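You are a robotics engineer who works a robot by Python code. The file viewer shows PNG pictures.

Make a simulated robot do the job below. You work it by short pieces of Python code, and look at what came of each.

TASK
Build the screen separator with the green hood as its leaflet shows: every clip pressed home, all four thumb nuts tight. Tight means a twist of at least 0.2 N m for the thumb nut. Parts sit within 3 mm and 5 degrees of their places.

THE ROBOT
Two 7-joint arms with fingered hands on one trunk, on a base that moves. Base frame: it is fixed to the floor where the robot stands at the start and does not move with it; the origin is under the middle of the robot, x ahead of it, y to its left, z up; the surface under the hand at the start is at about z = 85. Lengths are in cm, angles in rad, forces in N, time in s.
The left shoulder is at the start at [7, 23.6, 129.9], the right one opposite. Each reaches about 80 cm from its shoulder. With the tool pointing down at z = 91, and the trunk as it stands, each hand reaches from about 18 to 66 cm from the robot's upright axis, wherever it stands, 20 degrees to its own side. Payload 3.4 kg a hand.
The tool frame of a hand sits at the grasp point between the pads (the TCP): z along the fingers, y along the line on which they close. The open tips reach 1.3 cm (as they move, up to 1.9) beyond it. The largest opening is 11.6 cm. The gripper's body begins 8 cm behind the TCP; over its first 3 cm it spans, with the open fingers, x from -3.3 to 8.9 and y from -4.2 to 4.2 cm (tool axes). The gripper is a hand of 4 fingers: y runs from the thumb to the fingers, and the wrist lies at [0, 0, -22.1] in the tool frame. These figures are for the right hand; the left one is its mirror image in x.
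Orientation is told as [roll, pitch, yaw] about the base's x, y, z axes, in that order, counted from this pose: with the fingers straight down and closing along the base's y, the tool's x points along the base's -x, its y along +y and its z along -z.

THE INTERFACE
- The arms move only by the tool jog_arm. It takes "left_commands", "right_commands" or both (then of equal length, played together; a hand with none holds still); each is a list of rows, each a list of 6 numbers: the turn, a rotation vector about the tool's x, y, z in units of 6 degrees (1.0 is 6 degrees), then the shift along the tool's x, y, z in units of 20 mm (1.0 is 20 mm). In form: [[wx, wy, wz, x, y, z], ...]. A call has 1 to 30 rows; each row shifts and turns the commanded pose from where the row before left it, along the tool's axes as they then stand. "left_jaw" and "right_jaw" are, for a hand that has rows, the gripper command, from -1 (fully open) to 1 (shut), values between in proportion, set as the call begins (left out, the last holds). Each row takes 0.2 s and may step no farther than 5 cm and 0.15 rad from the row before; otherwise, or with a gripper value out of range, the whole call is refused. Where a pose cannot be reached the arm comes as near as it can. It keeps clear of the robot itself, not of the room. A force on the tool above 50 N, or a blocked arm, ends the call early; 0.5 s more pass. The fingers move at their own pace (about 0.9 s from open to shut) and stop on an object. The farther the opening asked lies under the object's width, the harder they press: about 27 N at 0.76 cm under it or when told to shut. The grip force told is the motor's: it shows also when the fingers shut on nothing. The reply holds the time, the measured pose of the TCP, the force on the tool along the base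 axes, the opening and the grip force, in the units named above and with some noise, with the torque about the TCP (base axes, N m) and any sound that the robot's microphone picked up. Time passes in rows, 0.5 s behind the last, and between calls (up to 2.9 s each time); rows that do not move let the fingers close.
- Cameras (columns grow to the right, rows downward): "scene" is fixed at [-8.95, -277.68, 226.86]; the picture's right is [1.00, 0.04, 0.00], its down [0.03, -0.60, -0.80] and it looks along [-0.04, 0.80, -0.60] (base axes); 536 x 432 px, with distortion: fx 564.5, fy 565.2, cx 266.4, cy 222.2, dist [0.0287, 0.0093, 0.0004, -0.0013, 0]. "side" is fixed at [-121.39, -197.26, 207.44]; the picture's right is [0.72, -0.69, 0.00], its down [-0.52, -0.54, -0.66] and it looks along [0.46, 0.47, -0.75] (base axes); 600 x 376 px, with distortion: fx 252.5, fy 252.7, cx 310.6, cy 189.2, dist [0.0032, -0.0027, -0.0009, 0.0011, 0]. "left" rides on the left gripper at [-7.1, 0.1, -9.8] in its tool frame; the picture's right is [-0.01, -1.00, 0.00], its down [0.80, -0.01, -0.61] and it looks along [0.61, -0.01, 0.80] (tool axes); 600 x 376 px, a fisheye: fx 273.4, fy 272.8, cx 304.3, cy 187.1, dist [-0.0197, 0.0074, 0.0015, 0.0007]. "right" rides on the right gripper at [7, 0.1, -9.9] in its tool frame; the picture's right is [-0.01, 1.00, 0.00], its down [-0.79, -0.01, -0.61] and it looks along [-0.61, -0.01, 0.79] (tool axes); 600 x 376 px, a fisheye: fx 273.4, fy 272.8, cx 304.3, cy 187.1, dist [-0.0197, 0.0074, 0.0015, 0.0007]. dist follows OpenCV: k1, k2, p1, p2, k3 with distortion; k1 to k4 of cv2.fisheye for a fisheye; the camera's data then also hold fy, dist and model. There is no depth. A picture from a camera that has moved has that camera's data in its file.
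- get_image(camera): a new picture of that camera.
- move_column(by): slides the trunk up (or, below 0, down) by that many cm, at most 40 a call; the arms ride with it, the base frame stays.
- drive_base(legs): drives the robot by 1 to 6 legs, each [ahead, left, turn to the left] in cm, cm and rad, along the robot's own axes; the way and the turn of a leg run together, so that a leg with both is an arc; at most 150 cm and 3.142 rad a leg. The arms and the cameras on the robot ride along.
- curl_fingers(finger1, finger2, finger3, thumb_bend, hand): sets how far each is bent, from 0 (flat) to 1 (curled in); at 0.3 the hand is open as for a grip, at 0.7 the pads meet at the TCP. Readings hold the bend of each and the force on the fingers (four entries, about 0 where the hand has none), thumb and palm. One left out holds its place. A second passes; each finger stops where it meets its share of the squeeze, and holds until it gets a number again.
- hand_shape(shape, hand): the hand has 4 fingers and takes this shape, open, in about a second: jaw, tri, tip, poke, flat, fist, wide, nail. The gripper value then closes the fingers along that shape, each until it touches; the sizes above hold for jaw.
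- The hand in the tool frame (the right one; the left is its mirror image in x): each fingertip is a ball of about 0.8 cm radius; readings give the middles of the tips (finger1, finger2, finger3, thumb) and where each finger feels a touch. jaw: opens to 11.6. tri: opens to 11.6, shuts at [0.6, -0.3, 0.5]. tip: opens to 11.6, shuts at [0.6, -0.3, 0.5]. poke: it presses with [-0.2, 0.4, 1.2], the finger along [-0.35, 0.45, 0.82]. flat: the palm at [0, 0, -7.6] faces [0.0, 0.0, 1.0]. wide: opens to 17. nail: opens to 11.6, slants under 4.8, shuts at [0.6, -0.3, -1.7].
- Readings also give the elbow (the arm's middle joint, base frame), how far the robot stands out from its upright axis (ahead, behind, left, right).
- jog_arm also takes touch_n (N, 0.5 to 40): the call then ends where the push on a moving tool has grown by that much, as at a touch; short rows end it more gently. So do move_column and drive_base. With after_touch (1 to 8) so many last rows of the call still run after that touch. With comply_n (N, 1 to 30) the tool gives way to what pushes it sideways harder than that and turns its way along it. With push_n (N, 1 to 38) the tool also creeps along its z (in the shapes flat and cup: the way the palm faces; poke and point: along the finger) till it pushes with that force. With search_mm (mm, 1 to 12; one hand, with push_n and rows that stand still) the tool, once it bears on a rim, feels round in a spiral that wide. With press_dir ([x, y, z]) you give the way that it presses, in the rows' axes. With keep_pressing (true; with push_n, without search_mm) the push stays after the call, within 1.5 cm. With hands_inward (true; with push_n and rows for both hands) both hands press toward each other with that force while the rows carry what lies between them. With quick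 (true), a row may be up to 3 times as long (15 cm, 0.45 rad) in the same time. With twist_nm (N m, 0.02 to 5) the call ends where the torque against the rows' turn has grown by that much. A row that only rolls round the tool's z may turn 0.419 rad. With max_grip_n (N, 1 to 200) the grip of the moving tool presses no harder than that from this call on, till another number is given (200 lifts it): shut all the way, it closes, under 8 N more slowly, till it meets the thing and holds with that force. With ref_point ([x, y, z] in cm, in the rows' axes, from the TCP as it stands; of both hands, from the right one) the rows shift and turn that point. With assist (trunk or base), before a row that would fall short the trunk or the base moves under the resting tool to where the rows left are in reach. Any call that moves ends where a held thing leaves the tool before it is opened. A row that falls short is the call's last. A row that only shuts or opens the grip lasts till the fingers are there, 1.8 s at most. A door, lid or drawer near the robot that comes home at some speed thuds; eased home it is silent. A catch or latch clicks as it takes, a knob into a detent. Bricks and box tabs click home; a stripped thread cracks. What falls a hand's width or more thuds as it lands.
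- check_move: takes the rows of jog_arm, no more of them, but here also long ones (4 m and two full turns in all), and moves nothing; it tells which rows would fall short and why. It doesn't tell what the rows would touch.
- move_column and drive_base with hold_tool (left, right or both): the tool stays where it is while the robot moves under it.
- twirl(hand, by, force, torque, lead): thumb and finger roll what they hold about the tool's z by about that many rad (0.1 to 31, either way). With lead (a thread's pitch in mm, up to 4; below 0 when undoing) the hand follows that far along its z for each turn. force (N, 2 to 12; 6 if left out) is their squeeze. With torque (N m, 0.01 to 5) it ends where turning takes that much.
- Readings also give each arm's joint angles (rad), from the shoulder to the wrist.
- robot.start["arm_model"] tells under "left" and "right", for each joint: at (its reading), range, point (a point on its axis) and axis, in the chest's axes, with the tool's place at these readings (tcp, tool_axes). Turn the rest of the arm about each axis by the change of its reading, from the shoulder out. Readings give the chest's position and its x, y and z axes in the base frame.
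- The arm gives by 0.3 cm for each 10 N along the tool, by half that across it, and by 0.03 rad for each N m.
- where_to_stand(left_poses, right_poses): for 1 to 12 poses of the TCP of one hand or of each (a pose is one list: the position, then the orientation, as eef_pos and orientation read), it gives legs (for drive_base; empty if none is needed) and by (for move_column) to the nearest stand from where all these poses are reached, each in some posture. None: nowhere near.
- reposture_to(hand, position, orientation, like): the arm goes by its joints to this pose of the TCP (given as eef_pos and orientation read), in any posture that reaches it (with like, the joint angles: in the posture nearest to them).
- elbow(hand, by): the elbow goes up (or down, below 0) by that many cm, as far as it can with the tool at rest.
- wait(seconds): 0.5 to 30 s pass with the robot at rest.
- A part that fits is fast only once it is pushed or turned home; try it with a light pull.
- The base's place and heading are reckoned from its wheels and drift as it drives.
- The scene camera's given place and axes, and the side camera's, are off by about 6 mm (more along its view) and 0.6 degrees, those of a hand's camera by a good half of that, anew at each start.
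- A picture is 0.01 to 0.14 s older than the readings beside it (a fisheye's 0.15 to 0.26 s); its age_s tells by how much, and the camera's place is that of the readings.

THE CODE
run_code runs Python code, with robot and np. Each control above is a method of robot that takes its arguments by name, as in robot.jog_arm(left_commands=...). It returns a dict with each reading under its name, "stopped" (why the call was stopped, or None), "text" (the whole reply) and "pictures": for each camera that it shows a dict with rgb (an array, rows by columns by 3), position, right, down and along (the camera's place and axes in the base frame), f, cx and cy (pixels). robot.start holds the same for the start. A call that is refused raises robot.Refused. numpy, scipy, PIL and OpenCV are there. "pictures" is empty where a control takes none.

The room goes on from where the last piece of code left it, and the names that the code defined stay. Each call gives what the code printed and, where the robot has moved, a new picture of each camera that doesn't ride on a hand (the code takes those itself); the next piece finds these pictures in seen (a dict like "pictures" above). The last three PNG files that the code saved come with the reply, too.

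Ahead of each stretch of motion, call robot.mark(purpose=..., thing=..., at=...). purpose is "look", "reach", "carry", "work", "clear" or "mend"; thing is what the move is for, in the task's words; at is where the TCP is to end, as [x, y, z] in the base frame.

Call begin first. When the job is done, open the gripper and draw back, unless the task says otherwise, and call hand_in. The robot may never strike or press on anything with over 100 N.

Request:
begin()

```text
The code runs in /workdir/runs/start0.
time: 0.0
left_eef_pos: [53.58, 19.19, 105.9]
left_orientation: [0.0, 0.001, -0.001]
left_force: [0.2, 0.9, 0.8]
left_moment: [0.01, -0.01, -0.01]
left_opening: 11.59
left_gripper_force: 0.0
left_shape: jaw
left_bend: [0.3, 0.3, 0.3, 0.3]
left_finger forces: [0.0, 0.1, 0.0, 0.1, 0.0, 0.0]
left_fingertips: [[-1.88, 6.59, 0.53], [1.93, 6.59, 0.58], [1.94, -6.56, 0.53], [-1.87, -6.59, 0.51]]
left_joint angles: [0.944, 0.442, -0.67, 1.482, 0.885, -2.014, 2.185]
left_elbow: [28.86, 33.73, 116.77]
right_eef_pos: [36.9, -17.96, 116.83]
right_orientation: [0.001, 0.001, -0.001]
right_force: [-0.1, 0.8, 0.2]
right_moment: [-0.01, 0.03, 0.0]
right_opening: 11.56
right_gripper_force: 0.0
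right_shape: jaw
right_bend: [0.3, 0.3, 0.3, 0.3]
right_finger forces: [0.1, 0.0, 0.0, 0.1, 0.1, 0.1]
right_fingertips: [[1.89, 6.63, 0.59], [-1.96, 6.58, 0.55], [-1.87, -6.65, 0.55], [1.94, -6.57, 0.56]]
right_joint angles: [-0.384, 2.471, 0.604, 2.196, -0.853, 1.147, 2.489]
right_elbow: [17.63, -39.31, 150.18]
trunk travel left (down, up): [-80.6, 13.4]
robot x, y, heading: [-0.1, -0.04, -0.002]
stands out: [63.1, 26.3, 41.3, 46.8]
chest position: [0.35, -0.09, 130.05]
chest axes: [[1.0, 0.0, -0.0027], [0.0, 1.0, 0.0001], [0.0027, -0.0001, 1.0]]
at 0 s; pictures: scene, side
```

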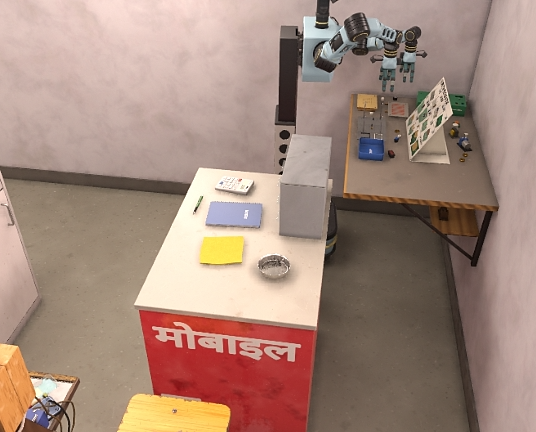

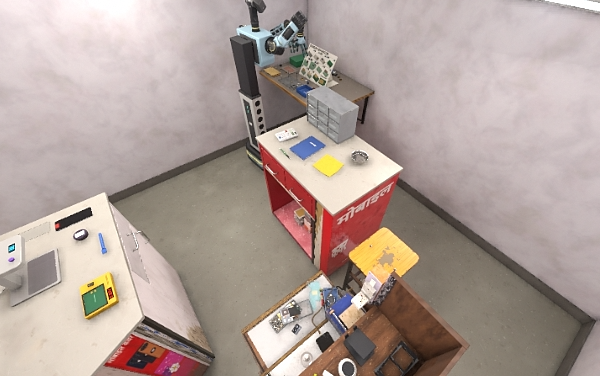

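```python
from PIL import Image
import cv2, json
def save(p,name,scale=2):
    im=Image.fromarray(p['rgb'])
    if scale!=1: im=im.resize((int(im.width*scale),int(im.height*scale)),Image.LANCZOS)
    im.save(name)
L=robot.get_image(camera='left'); R=robot.get_image(camera='right')
print(L.keys()); print(L['text'])
pl=L['pictures']['left']; pr=R['pictures']['right']
print({k:v for k,v in pl.items() if k!='rgb'})
print({k:v for k,v in pr.items() if k!='rgb'})
save(pl,'l.png'); save(pr,'r.png')
sc=robot.start['pictures']['scene']
Image.fromarray(sc['rgb'][60:220,330:510]).resize((1080,960),Image.LANCZOS).save('s.png')
print(robot.start['arm_model'])
print([x for x in dir(robot) if not x.startswith('_')])
```

```text
dict_keys(['stopped', 'text', 'taken', 'pictures'])
taken
{'position': array([ 60.66,  19.18, 115.65]), 'right': array([ 8.4e-03, -1.0e+00,  2.0e-04]), 'down': array([-0.7935, -0.0065,  0.6085]), 'along': array([-0.6085, -0.0053, -0.7935]), 'f': 273.4, 'cx': 304.3, 'cy': 187.1, 'fy': 272.8, 'dist': array([-0.0197,  0.0074,  0.0015,  0.0007]), 'model': 'fisheye', 'age_s': 0.207}
{'position': array([ 30.  , -17.88, 127.05]), 'right': array([8.1e-03, 1.0e+00, 3.0e-04]), 'down': array([ 0.795 , -0.0066,  0.6066]), 'along': array([ 0.6066, -0.0047, -0.795 ]), 'f': 273.4, 'cx': 304.3, 'cy': 187.1, 'fy': 272.8, 'dist': array([-0.0197,  0.0074,  0.0015,  0.0007]), 'model': 'fisheye', 'age_s': 0.229}
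{'left': {'at': [0.94387, 0.4407, -0.67038, 1.48109, 0.88453, -2.01359, 2.18568], 'range': [[-1.15192, 2.96706], [-0.40143, 2.56563], [-2.56563, 2.56563], [0.03491, 2.51327], [-2.86234, 2.86234], [-2.00713, 2.00713], [-3.00197, 3.00197]], 'point': [[6.65, 16.94, 0.02], [6.65, 23.63, 0.02], [12.67, 27.13, -4.31], [28.65, 33.68, -13.06], [37.72, 29.98, -10.5], [52.92, 19.22, -1.59], [52.94, 19.22, -7.09]], 'axis': [[0.0, -1.0, 0.0001], [0.5845, 0.0001, 0.8114], [-0.7339, -0.4266, 0.5287], [-0.0918, -0.7088, -0.6994], [-0.7362, 0.5213, -0.4317], [-0.5769, -0.8168, -0.0024], [-0.0043, 0.0, 1.0]], 'slides': [False, False, False, False, False, False, False], 'tcp': [53.01, 19.22, -23.73], 'tool_axes': [[-1.0, 0.0001, -0.0043], [0.0001, 1.0, 0.0], [0.0043, 0.0, -1.0]]}, 'right': {'at': [-0.38467, 2.47086, 0.60458, 2.1958, -0.85416, 1.14703, 2.48936], 'range': [[-1.15192, 2.96706], [-0.40143, 2.56563], [-2.56563, 2.56563], [0.03491, 2.51327], [-2.86234, 2.86234], [-2.00713, 2.00713], [-3.00197, 3.00197]], 'point': [[6.65, -16.9, 0.03], [6.65, -23.59, 0.03], [9.05, -28.69, 6.0], [17.2, -39.31, 19.97], [24.77, -32.97, 17.74], [36.23, -18.01, 9.31], [36.25, -18.01, 3.81]], 'axis': [[0.0, -1.0, 0.0001], [-0.9279, 0.0, 0.3728], [0.292, -0.6214, 0.727], [-0.3369, 0.6446, 0.6863], [0.555, 0.7248, -0.4083], [-0.7948, 0.6069, -0.003], [0.0043, 0.0007, -1.0]], 'slides': [False, False, False, False, False, False, False], 'tcp': [36.32, -18.0, -12.83], 'tool_axes': [[-1.0, -0.0002, -0.0043], [-0.0002, 1.0, 0.0007], [0.0043, 0.0007, -1.0]]}}
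['Refused', 'start']
at 0 s; pictures: l.png, r.png, s.png
```

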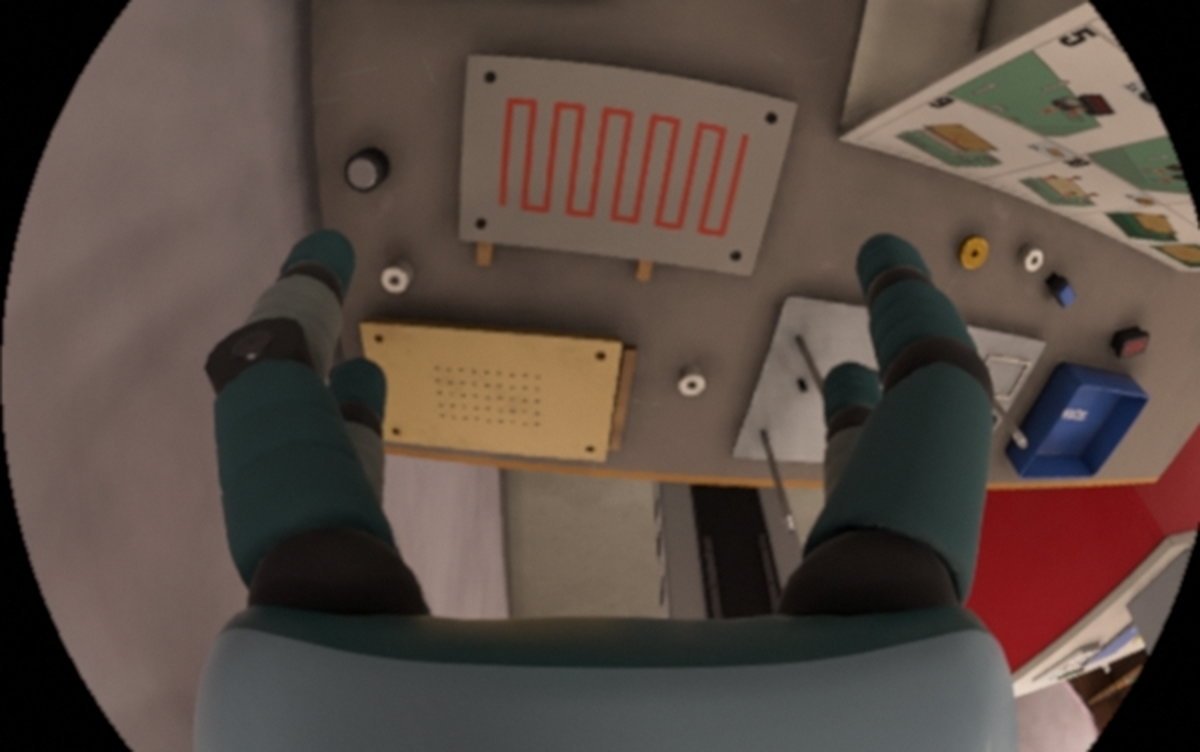

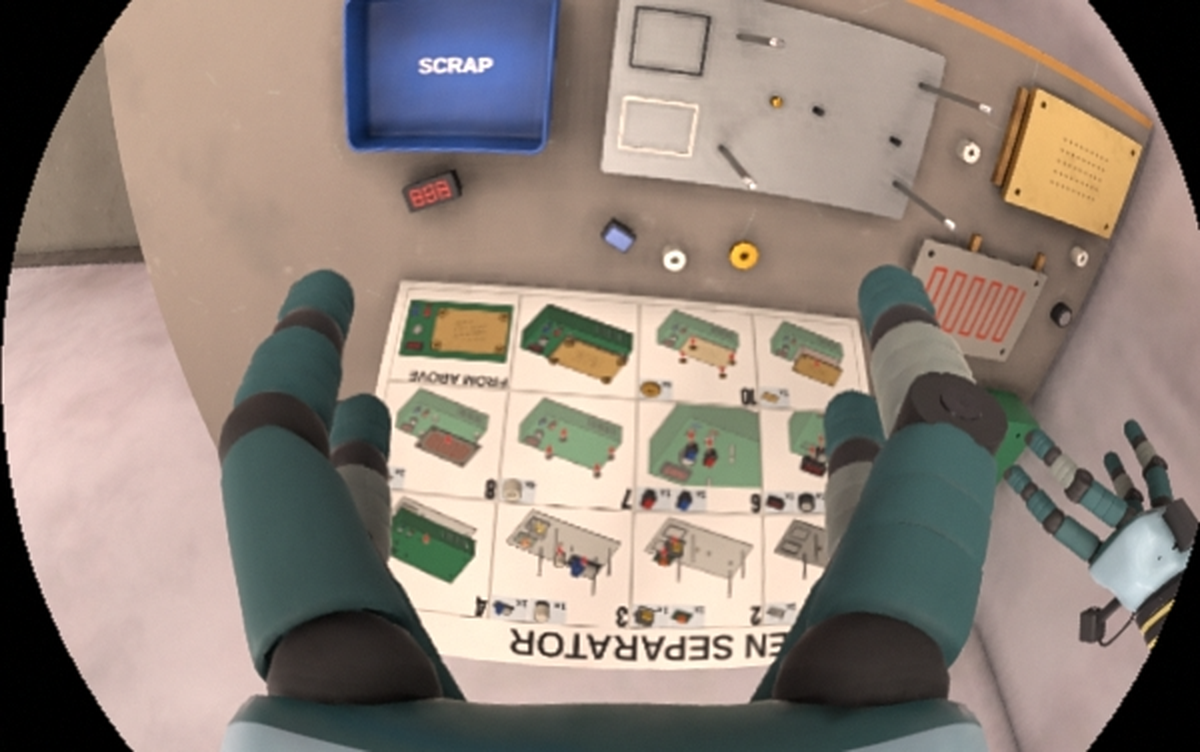

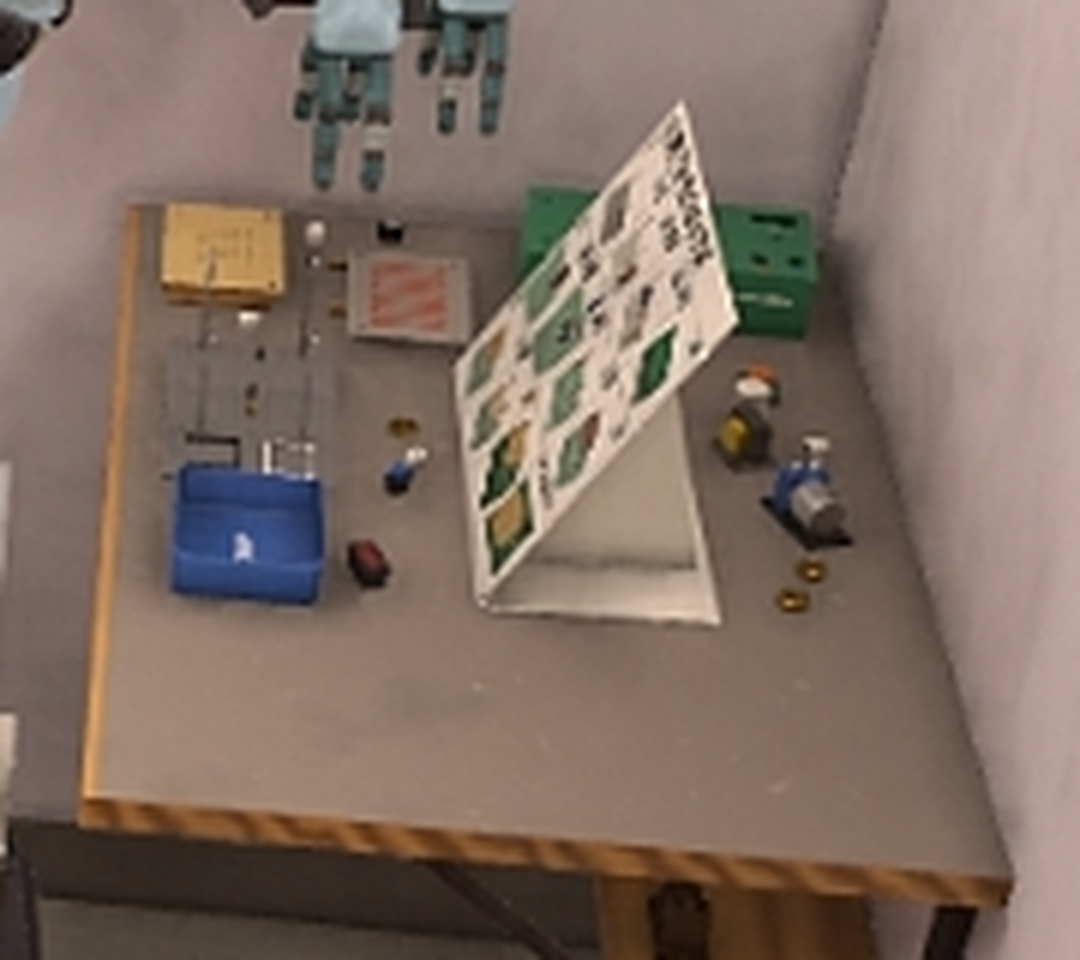

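```python
from scipy.spatial.transform import Rotation as Rot
import time
def grab(cam,n=4):
    ps=[robot.get_image(camera=cam)['pictures'][cam] for i in range(n)]
    p=dict(ps[-1]); p['rgb']=np.clip(np.mean([q['rgb'].astype(float) for q in ps],0)+.5,0,255).astype(np.uint8)
    for k in ['position','right','down','along']: p[k]=np.mean([q[k] for q in ps],0)
    return p
def camR(p):
    M=np.array([p['right'],p['down'],p['along']],float)
    u,s,vt=np.linalg.svd(M); return u@vt
def proj(p,X):
    X=np.asarray(X,float); sh=X.shape[:-1]
    c=(X.reshape(-1,3)-p['position'])@camR(p).T
    d=np.asarray(p.get('dist',[0]*5),float); fy=p.get('fy',p['f'])
    if p.get('model')=='fisheye':
        r=np.hypot(c[:,0],c[:,1]); th=np.arctan2(r,c[:,2])
        td=th*(1+d[0]*th**2+d[1]*th**4+d[2]*th**6+d[3]*th**8)
        s=td/np.maximum(r,1e-9); x=c[:,0]*s; y=c[:,1]*s
    else:
        a=c[:,0]/c[:,2]; b=c[:,1]/c[:,2]; r2=a*a+b*b
        k=1+d[0]*r2+d[1]*r2*r2
        x=a*k+2*d[2]*a*b+d[3]*(r2+2*a*a); y=b*k+d[2]*(r2+2*b*b)+2*d[3]*a*b
    return np.stack([x*p['f']+p['cx'],y*fy+p['cy']],-1).reshape(sh+(2,))
def ray(p,uv):
    d=np.asarray(p.get('dist',[0]*5),float); fy=p.get('fy',p['f'])
    x=(uv[0]-p['cx'])/p['f']; y=(uv[1]-p['cy'])/fy
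    if p.get('model')=='fisheye':
        td=np.hypot(x,y); th=td
        for i in range(12): th=td/(1+d[0]*th**2+d[1]*th**4+d[2]*th**6+d[3]*th**8)
        v=np.array([x/max(td,1e-9)*np.sin(th),y/max(td,1e-9)*np.sin(th),np.cos(th)])
    else:
        a,b=cv2.undistortPoints(np.array([[[x,y]]]),np.eye(3),d)[0,0]; v=np.array([a,b,1.]); v/=np.linalg.norm(v)
    return camR(p).T@v
def onz(p,uv,z):
    r=ray(p,uv); return p['position']+r*(z-p['position'][2])/r[2]
def tri(*obs):
    A=np.zeros((3,3)); b=np.zeros(3)
    for p,uv in obs:
        r=ray(p,uv); M=np.eye(3)-np.outer(r,r); A+=M; b+=M@p['position']
    X=np.linalg.solve(A,b)
    return X,[float(np.linalg.norm(np.cross(X-p['position'],ray(p,uv)))) for p,uv in obs]
def planeview(p,O,ex,ey,w,h,s):
    u,v=np.meshgrid(np.arange(int(w*s))/s,np.arange(int(h*s))/s)
    X=np.asarray(O,float)+u[...,None]*np.asarray(ex,float)+v[...,None]*np.asarray(ey,float)
    m=proj(p,X).astype(np.float32)
    return cv2.remap(p['rgb'],m[...,0],m[...,1],cv2.INTER_CUBIC)
def topview(p,x0,x1,y0,y1,z,s=20,grid=5,gain=1.0):
    # up=+x, left=+y
    im=planeview(p,[x1,y1,z],[0,-1,0],[-1,0,0],y1-y0,x1-x0,s)
    im=np.clip(im*gain,0,255).astype(np.uint8).copy()
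    if grid:
        for x in np.arange(np.ceil(x0/grid)*grid,x1,grid):
            r=int(round((x1-x)*s)); cv2.line(im,(0,r),(12,r),(0,255,255),1); cv2.putText(im,'%g'%x,(14,r+4),0,0.4,(0,255,255),1)
            for y in np.arange(np.ceil(y0/grid)*grid,y1,grid):
                c=int(round((y1-y)*s)); cv2.drawMarker(im,(c,r),(0,255,255),cv2.MARKER_CROSS,5,1)
        for y in np.arange(np.ceil(y0/grid)*grid,y1,grid):
            c=int(round((y1-y)*s)); cv2.line(im,(c,0),(c,12),(0,255,255),1); cv2.putText(im,'%g'%y,(c-10,24),0,0.4,(0,255,255),1)
    return im
def sv(im,name): Image.fromarray(im).save(name)
def crop(p,u0,v0,u1,v1,s,gain=1.0,ticks=True,rot=False):
    im=cv2.resize(p['rgb'][v0:v1,u0:u1],None,fx=s,fy=s,interpolation=cv2.INTER_CUBIC)
    im=np.clip(im*gain,0,255).astype(np.uint8).copy()
    if ticks:
        st=10 if s>=4 else 20
        for u in range(-(-u0//st)*st,u1,st):
            c=int((u-u0+.5)*s); cv2.line(im,(c,0),(c,8),(0,255,255),1); cv2.putText(im,str(u),(c-12,20),0,0.38,(0,255,255),1)
        for v in range(-(-v0//st)*st,v1,st):
            c=int((v-v0+.5)*s); cv2.line(im,(0,c),(8,c),(0,255,255),1); cv2.putText(im,str(v),(10,c+4),0,0.38,(0,255,255),1)
    return im[::-1,::-1].copy() if rot else im
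PL0=grab('left',8); PR0=grab('right',8); PS0=grab('scene',8); PD0=grab('side',8)
sv(crop(PR0,180,130,450,345,5,ticks=False,rot=True),'a.png')
sv(topview(PR0,15,60,-35,45,85,s=16),'b.png')
sv(topview(PL0,15,65,-35,45,85,s=16,gain=1.4),'c.png')
```

```text
at 0 s; pictures: a.png, b.png, c.png
```

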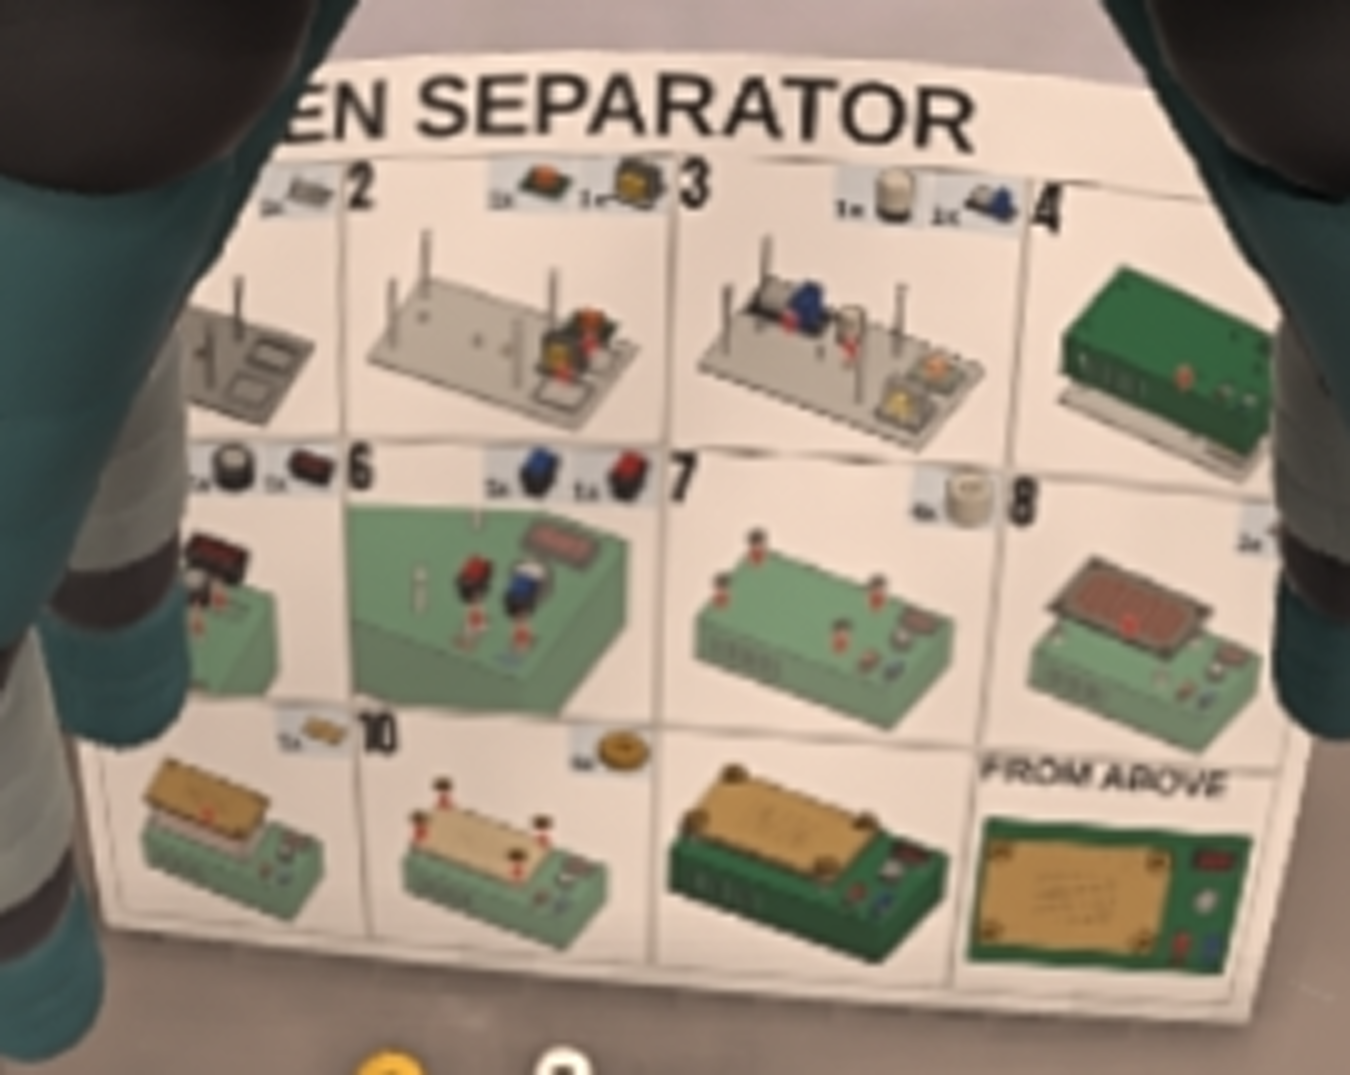

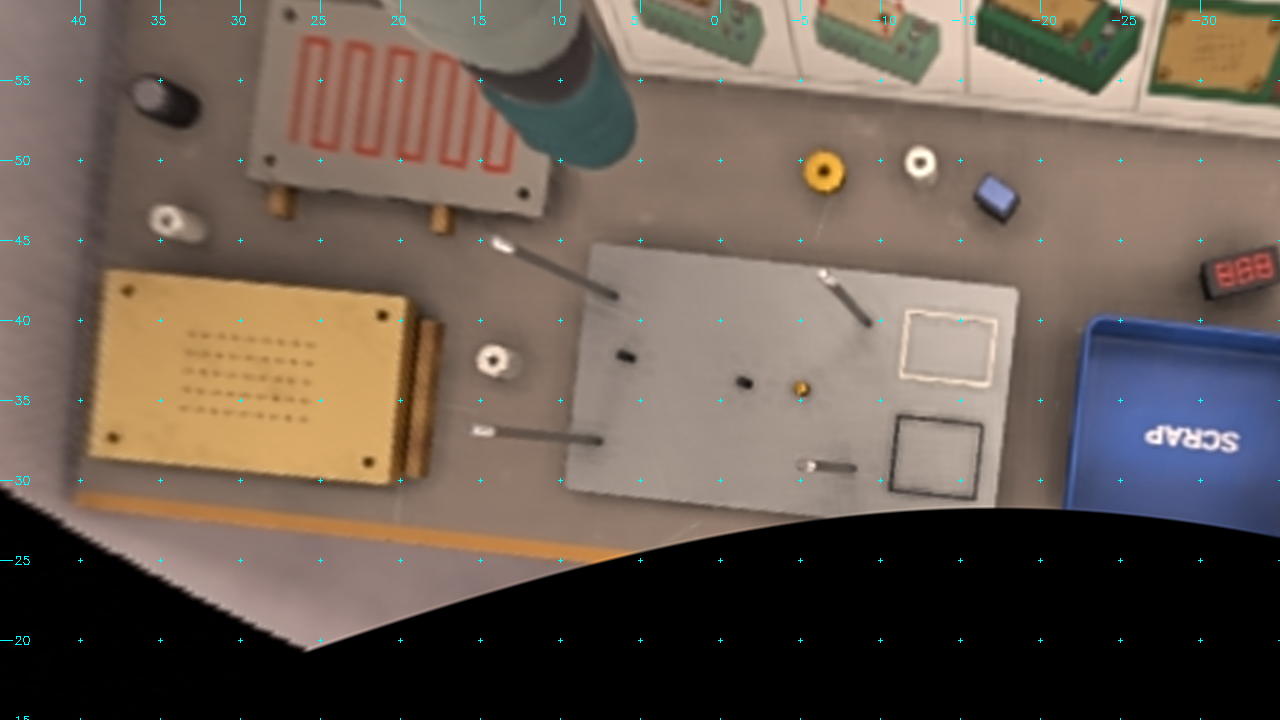

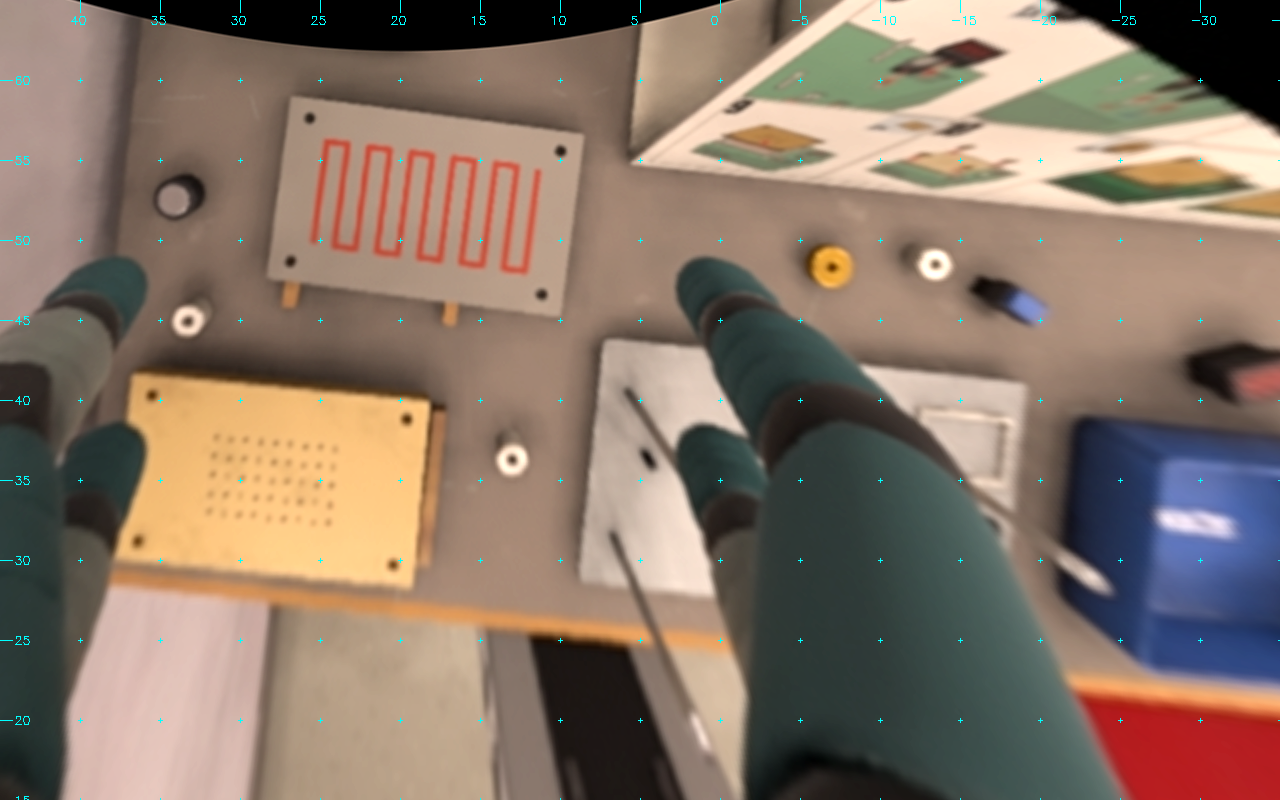

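```python
sv(crop(PS0,400,70,490,180,10),'a.png')
sv(crop(PD0,245,30,385,130,9),'b.png')
sv(topview(PS0,10,105,-90,50,85,s=9,grid=10),'c.png')
```

```text
at 0 s; pictures: a.png, b.png, c.png
```

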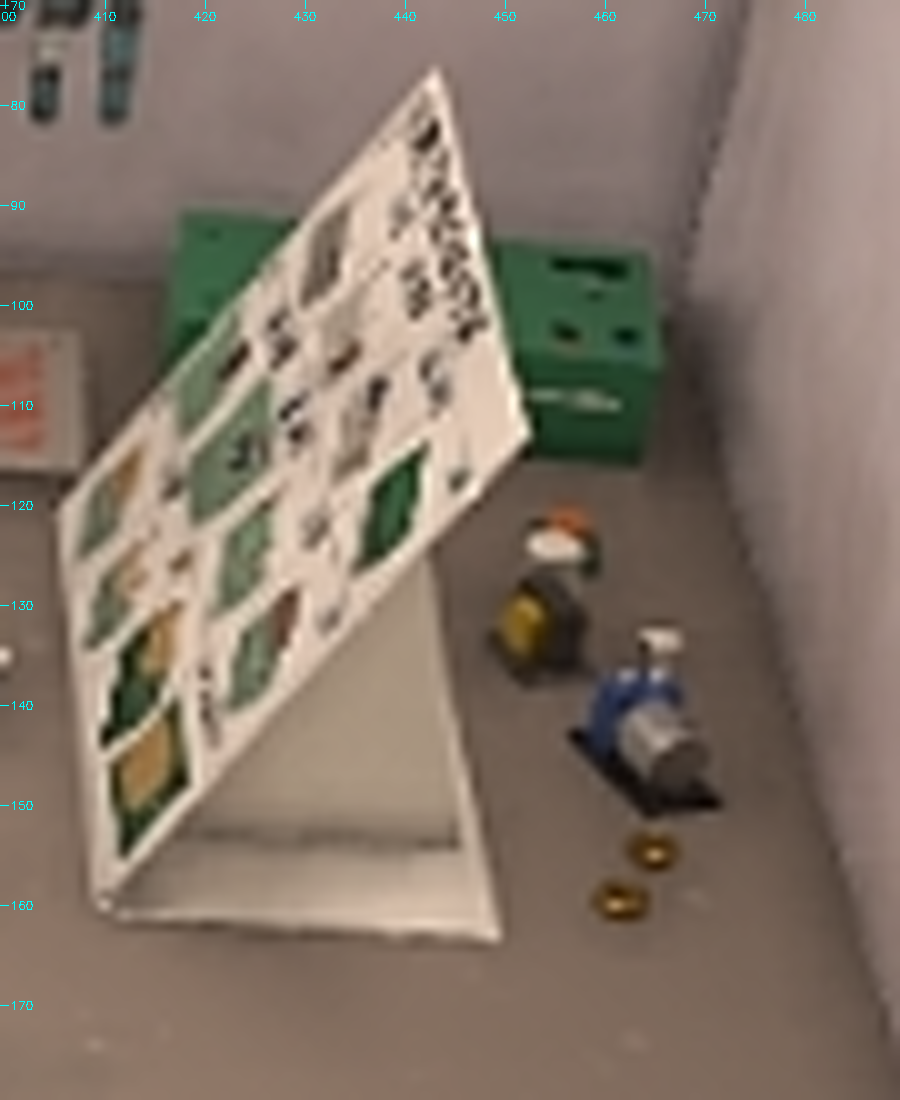

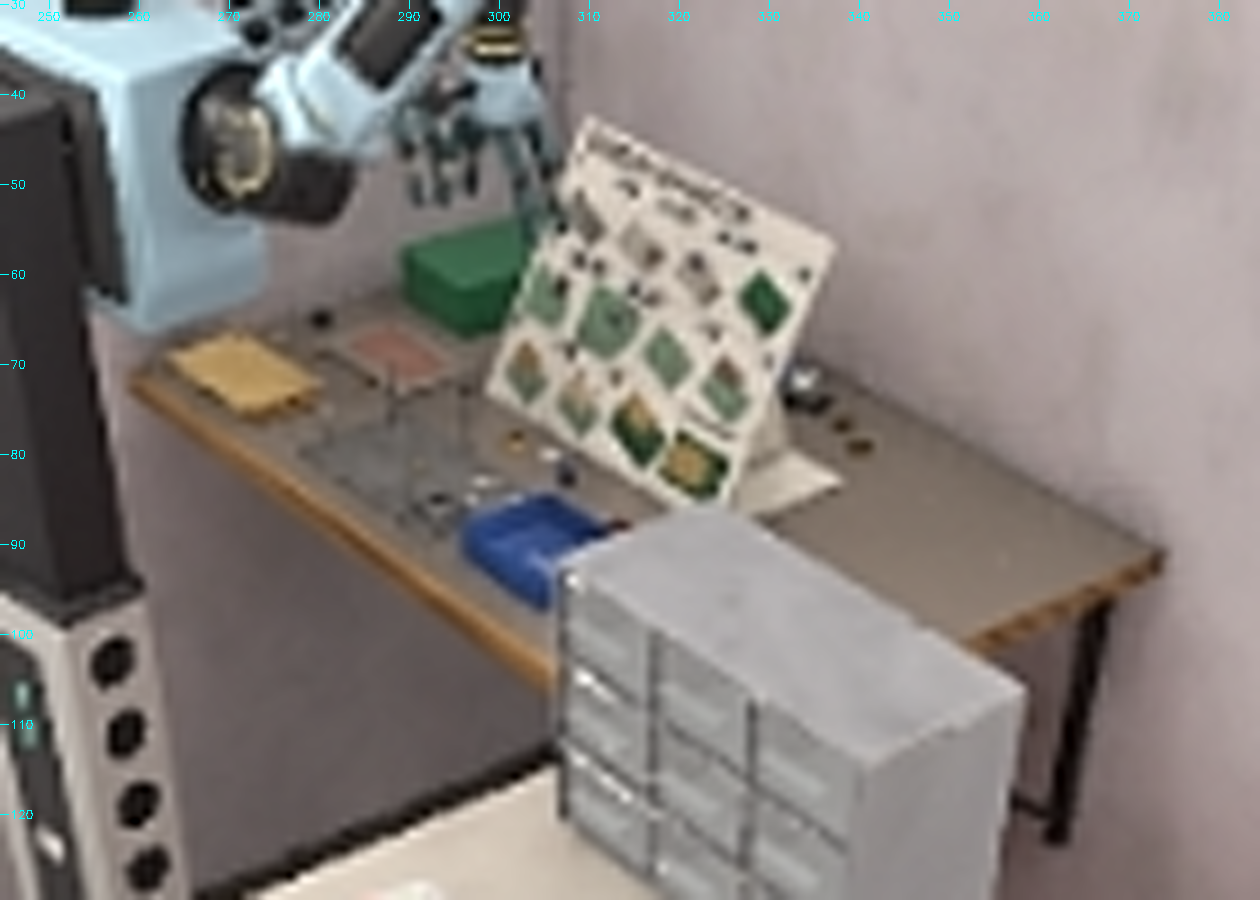

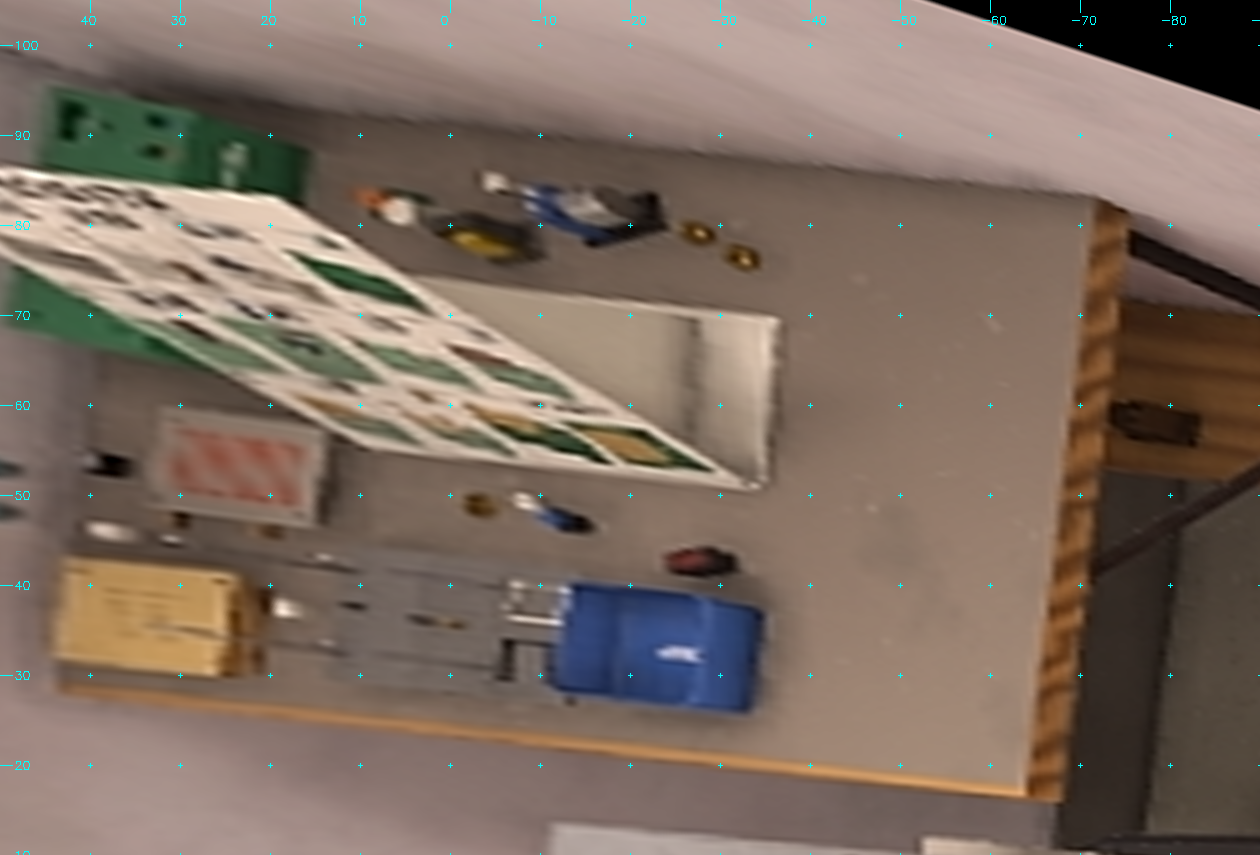

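```python
np.set_printoptions(precision=2,suppress=True,linewidth=160)
print('TL',tri((PS0,(443,76.3)),(PD0,(310,42.3))))
print('TR',tri((PS0,(452.7,113)),(PD0,(337.3,56.5))))
print('BL',tri((PS0,(405.3,120.5)),(PD0,(298.5,73))), onz(PL0,(420,69),85))
print('BR',onz(PS0,(409,160),85), onz(PR0,(200,141),85))
print('foot',tri((PS0,(449.3,163.3)),(PD0,(338.3,83))))
print('nut',tri((PS0,(461.7,159.7)),(PD0,(340.2,79))),tri((PS0,(464.8,154.7)),(PD0,(338,76.6))))
def blob(p,uv,r=4,dark=True,ch=None,it=3):
    g=p['rgb'].astype(float); g=g.mean(2) if ch is None else g@np.array(ch,float)
    u,v=uv
    for i in range(it):
        R_=int(r+2); u0,v0=int(round(u)),int(round(v))
        yy,xx=np.mgrid[v0-R_:v0+R_+1,u0-R_:u0+R_+1]
        w=g[yy,xx]; d=np.hypot(xx-u,yy-v); m=d<=r
        ring=np.median(w[(d>r-1)&(d<=r+0.5)])
        a=(ring-w) if dark else (w-ring)
        a=np.clip(a-0.25*a[m].max(),0,None)*m
        u,v=(a*xx).sum()/a.sum(),(a*yy).sum()/a.sum()
    return np.array([u,v])
F={'gold1':((189.5,169),(560,107),4,3),'gold2':((300,178),(508.5,96),4,3),'gold3':((295,224),(521.5,52),4,3),'gold4':((198,215),(566,76),4,3),
 'heat1':((240,111.5),(516,139.5),5,3),'heat2':((367.5,128),(464.5,127),5,3),'nutA':((487,126),(371.5,127.5),3,3),'spA':((516.5,129.5),(337,129.5),2.5,3),'spB':((345.5,192),(485,76),3,2.5),'spC':((197,140),(540.5,128.5),3,2)}
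for k,(a,b,r1,r2) in F.items():
    a2=blob(PL0,a,r1); b2=blob(PR0,b,r2); print(k,a2,b2,tri((PL0,a2),(PR0,b2)))
sv(crop(PR0,420,20,600,200,6),'a.png')
sv(crop(PR0,280,0,500,145,6),'b.png')
print(robot.check_move(left_commands=[[0,0,0,-1,0,-1]]))
```

```text
TL (array([ 68.88,   1.51, 113.63]), [0.06464765822063094, 0.06464765822061852])
TR (array([ 65.37, -38.32, 112.43]), [0.13136333990707805, 0.13136333990709204])
BL (array([54.03,  3.54, 87.47]), [0.23229742663002623, 0.23229742663000652]) [54.83  5.5  85.  ]
BR [ 50.6  -33.83  85.  ] [ 51.39 -36.95  85.  ]
foot (array([ 68.52, -39.59,  86.88]), [0.10338840135069767, 0.10338840135067665])
nut (array([ 75.12, -36.23,  87.32]), [0.1374267850364702, 0.13742678503644593]) (array([ 77.95, -30.71,  86.99]), [0.14694505595833587, 0.14694505595831173])
gold1 [188.97 168.79] [560.36 107.89] (array([40.25, 35.76, 86.48]), [1.1279984511561825, 1.1279984511561907])
gold2 [299.88 177.51] [508.31  95.53] (array([39.93, 19.6 , 86.6 ]), [0.03313288300472593, 0.03313288300475126])
gold3 [294.62 224.07] [521.39  52.02] (array([31.15, 20.45, 86.52]), [0.09581253831598484, 0.09581253831599267])
gold4 [197.54 215.24] [565.99  76.01] (array([32.61, 35.62, 86.62]), [0.12634463271882654, 0.1263446327188391])
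heat1 [239.99 111.34] [517.71 141.36] (array([49.28, 26.49, 86.51]), [0.001494595495464869, 0.0014945954954728737])
heat2 [367.47 127.51] [465.1  126.36] (array([47.29, 11.44, 86.29]), [0.1022590946459212, 0.10225909464591698])
nutA [486.87 126.38] [371.63 127.66] (array([48.78, -6.54, 85.73]), [0.24574682624421648, 0.2457468262442083])
spA [516.83 129.8 ] [336.92 129.77] (array([ 49.1 , -12.5 ,  86.11]), [0.25674534373350816, 0.2567453437335168])
spB [345.51 192.1 ] [485.29  76.02] (array([37.27, 13.26, 86.23]), [0.0027798022553610527, 0.0027798022553579722])
spC [196.73 139.86] [540.82 128.9 ] (array([45.65, 32.66, 86.5 ]), [0.07324927420407074, 0.07324927420407171])
{'stopped': None, 'text': 'every row is in reach\nleft fingertips at the last pose, as now bent (base frame): [[57.4, 25.8, 107.5], [53.6, 25.8, 107.5], [53.6, 12.6, 107.5], [57.4, 12.6, 107.5]]', 'every row is in reach': '', 'left fingertips at the last pose, as now bent (base frame)': [[57.4, 25.8, 107.5], [53.6, 25.8, 107.5], [53.6, 12.6, 107.5], [57.4, 12.6, 107.5]], 'pictures': {}}
at 0 s; pictures: scene, side, a.png, b.png
```

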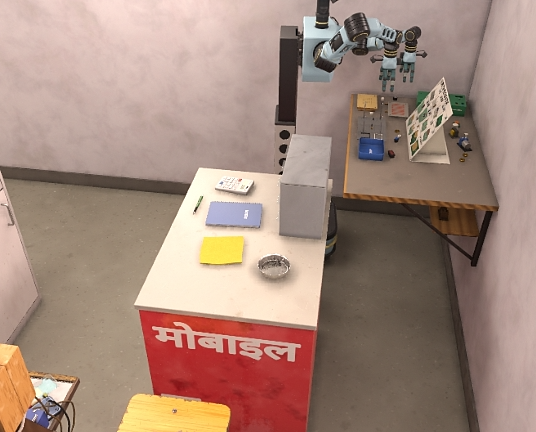

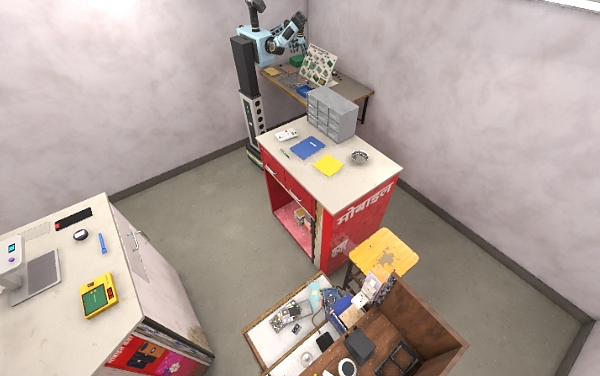

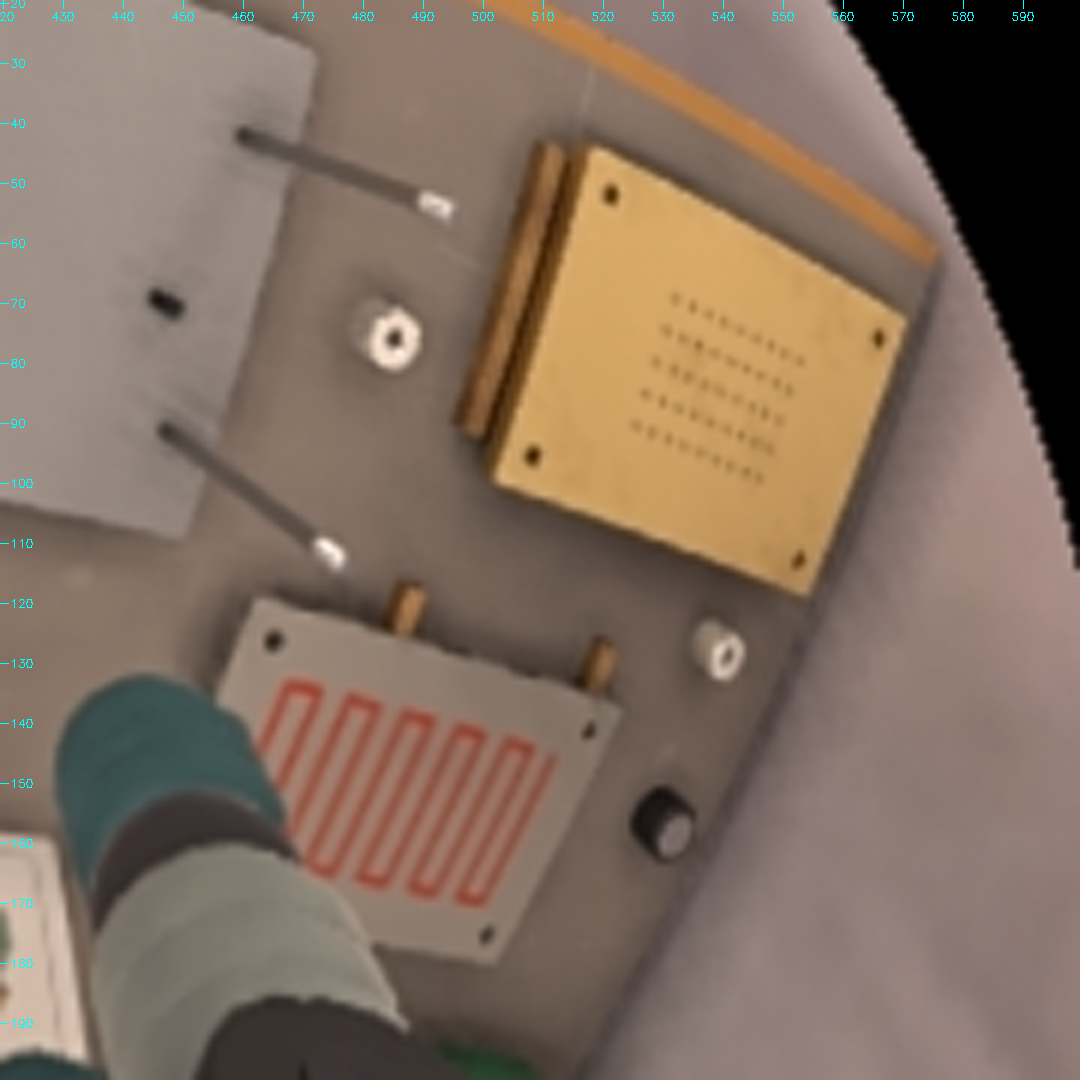

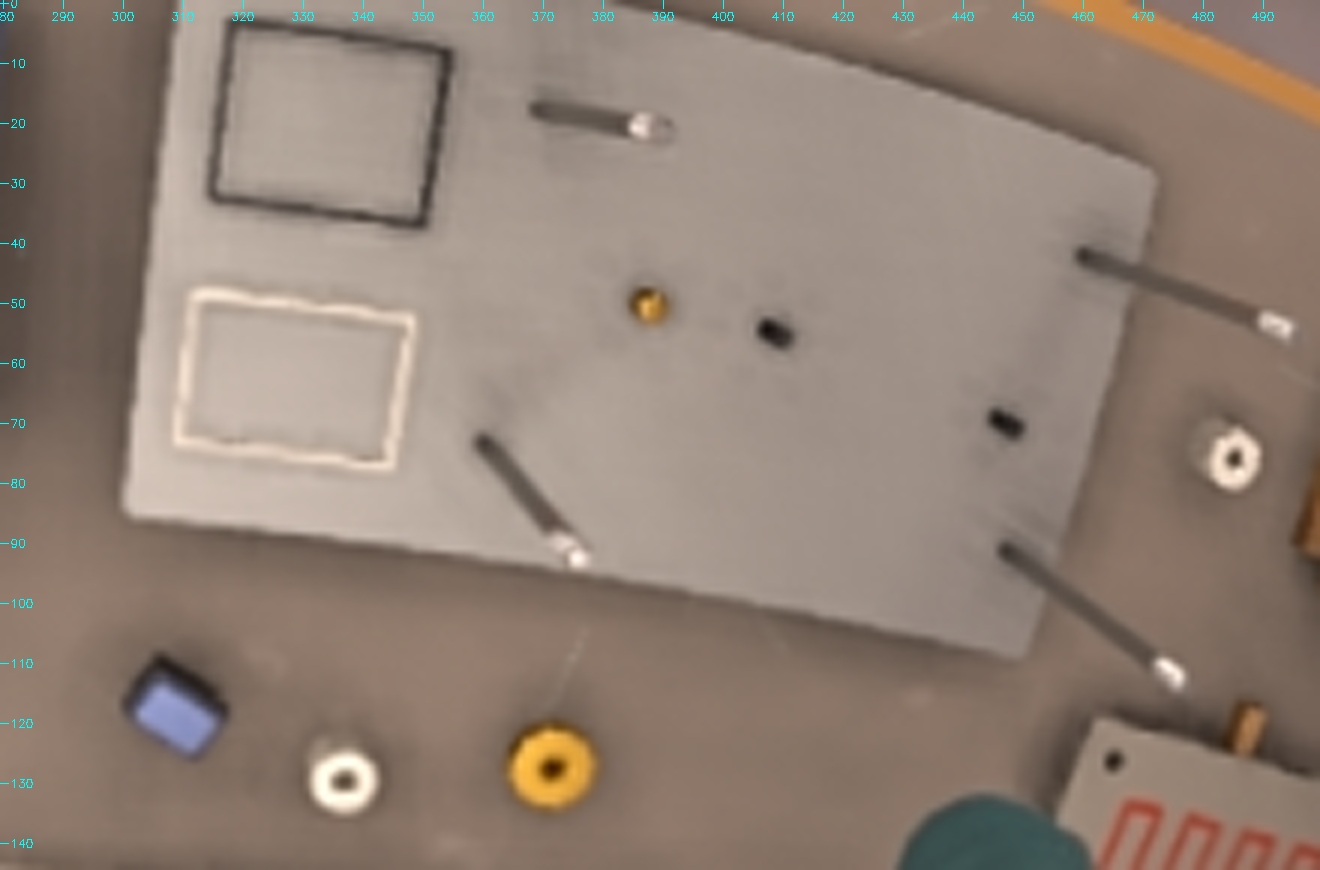

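```python
S=robot.start
print([k for k in S.keys()])
AM=S['arm_model']
def fk_chest(h,q):
    m=AM[h]; R=np.eye(3); t=np.zeros(3); pts=[]; axs=[]
    for i in range(7):
        p=np.array(m['point'][i]); a=np.array(m['axis'][i]); a=a/np.linalg.norm(a)
        pw=R@p+t; aw=R@a; pts.append(pw); axs.append(aw)
        Ri=Rot.from_rotvec(aw*(q[i]-m['at'][i])).as_matrix()
        R=Ri@R; t=Ri@(t-pw)+pw
    tcp=R@np.array(m['tcp'])+t; T=R@np.array(m['tool_axes']).T
    return tcp,T,np.array(pts),np.array(axs)
for h in ['left','right']:
    tcp,T,pts,axs=fk_chest(h,S[h+'_joint angles'])
    C=np.array(S['chest axes']).T
    print(h,C@tcp+S['chest position'],S[h+'_eef_pos']); print(T)
    print(np.linalg.norm(np.diff(pts,axis=0),axis=1), np.linalg.norm(pts[3]-pts[1]),np.linalg.norm(pts[5]-pts[3]))
    print(fk_chest(h,[0]*7))
sv(crop(PS0,250,0,440,270,4),'a.png')
sv(crop(PD0,215,0,385,190,6),'b.png')
```

```text
['stopped', 'text', 'time', 'left_eef_pos', 'left_orientation', 'left_force', 'left_moment', 'left_opening', 'left_gripper_force', 'left_shape', 'left_bend', 'left_finger forces', 'left_fingertips', 'left_joint angles', 'left_elbow', 'right_eef_pos', 'right_orientation', 'right_force', 'right_moment', 'right_opening', 'right_gripper_force', 'right_shape', 'right_bend', 'right_finger forces', 'right_fingertips', 'right_joint angles', 'right_elbow', 'trunk travel left (down, up)', 'robot x, y, heading', 'stands out', 'chest position', 'chest axes', 'pictures', 'arm_model']
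left [ 53.29  19.18 106.21] [53.58, 19.19, 105.9]
[[-1.  0.  0.]
 [ 0.  1.  0.]
 [-0.  0. -1.]]
[ 6.69  8.2  19.36 10.12 20.64  5.5 ] 27.497070961575645 30.490742856584255
(array([  6.86,  23.63, -79.82]), array([[-0.,  1.,  0.],
       [ 1.,  0.,  0.],
       [ 0.,  0., -1.]]), array([[  6.65,  16.94,   0.02],
       [  6.65,  23.63,   0.02],
       [  6.68,  23.63,  -8.18],
       [  9.6 ,  23.62, -27.32],
       [  6.76,  23.62, -37.04],
       [  6.81,  23.62, -57.68],
       [  6.82,  23.62, -63.18]]), array([[ 0., -1.,  0.],
       [ 1.,  0.,  0.],
       [-0.,  0.,  1.],
       [ 0., -1.,  0.],
       [-0., -0.,  1.],
       [ 0., -1., -0.],
       [-0., -0.,  1.]]))
right [ 36.62 -18.09 117.12] [36.9, -17.96, 116.83]
[[-1.  0.  0.]
 [ 0.  1.  0.]
 [-0.  0. -1.]]
[ 6.69  8.21 19.35 10.12 20.64  5.5 ] 27.495899627503757 30.48715266210788
(array([  6.85, -23.6 , -79.81]), array([[-0.,  1.,  0.],
       [ 1.,  0., -0.],
       [-0.,  0., -1.]]), array([[  6.65, -16.9 ,   0.03],
       [  6.65, -23.59,   0.03],
       [  6.67, -23.59,  -8.18],
       [  9.58, -23.59, -27.31],
       [  6.74, -23.6 , -37.02],
       [  6.79, -23.6 , -57.67],
       [  6.81, -23.6 , -63.17]]), array([[ 0., -1.,  0.],
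       [-1., -0., -0.],
       [ 0., -0., -1.],
       [-0., -1.,  0.],
       [ 0., -0., -1.],
       [-0., -1.,  0.],
       [ 0., -0., -1.]]))
at 0 s; pictures: a.png, b.png
```

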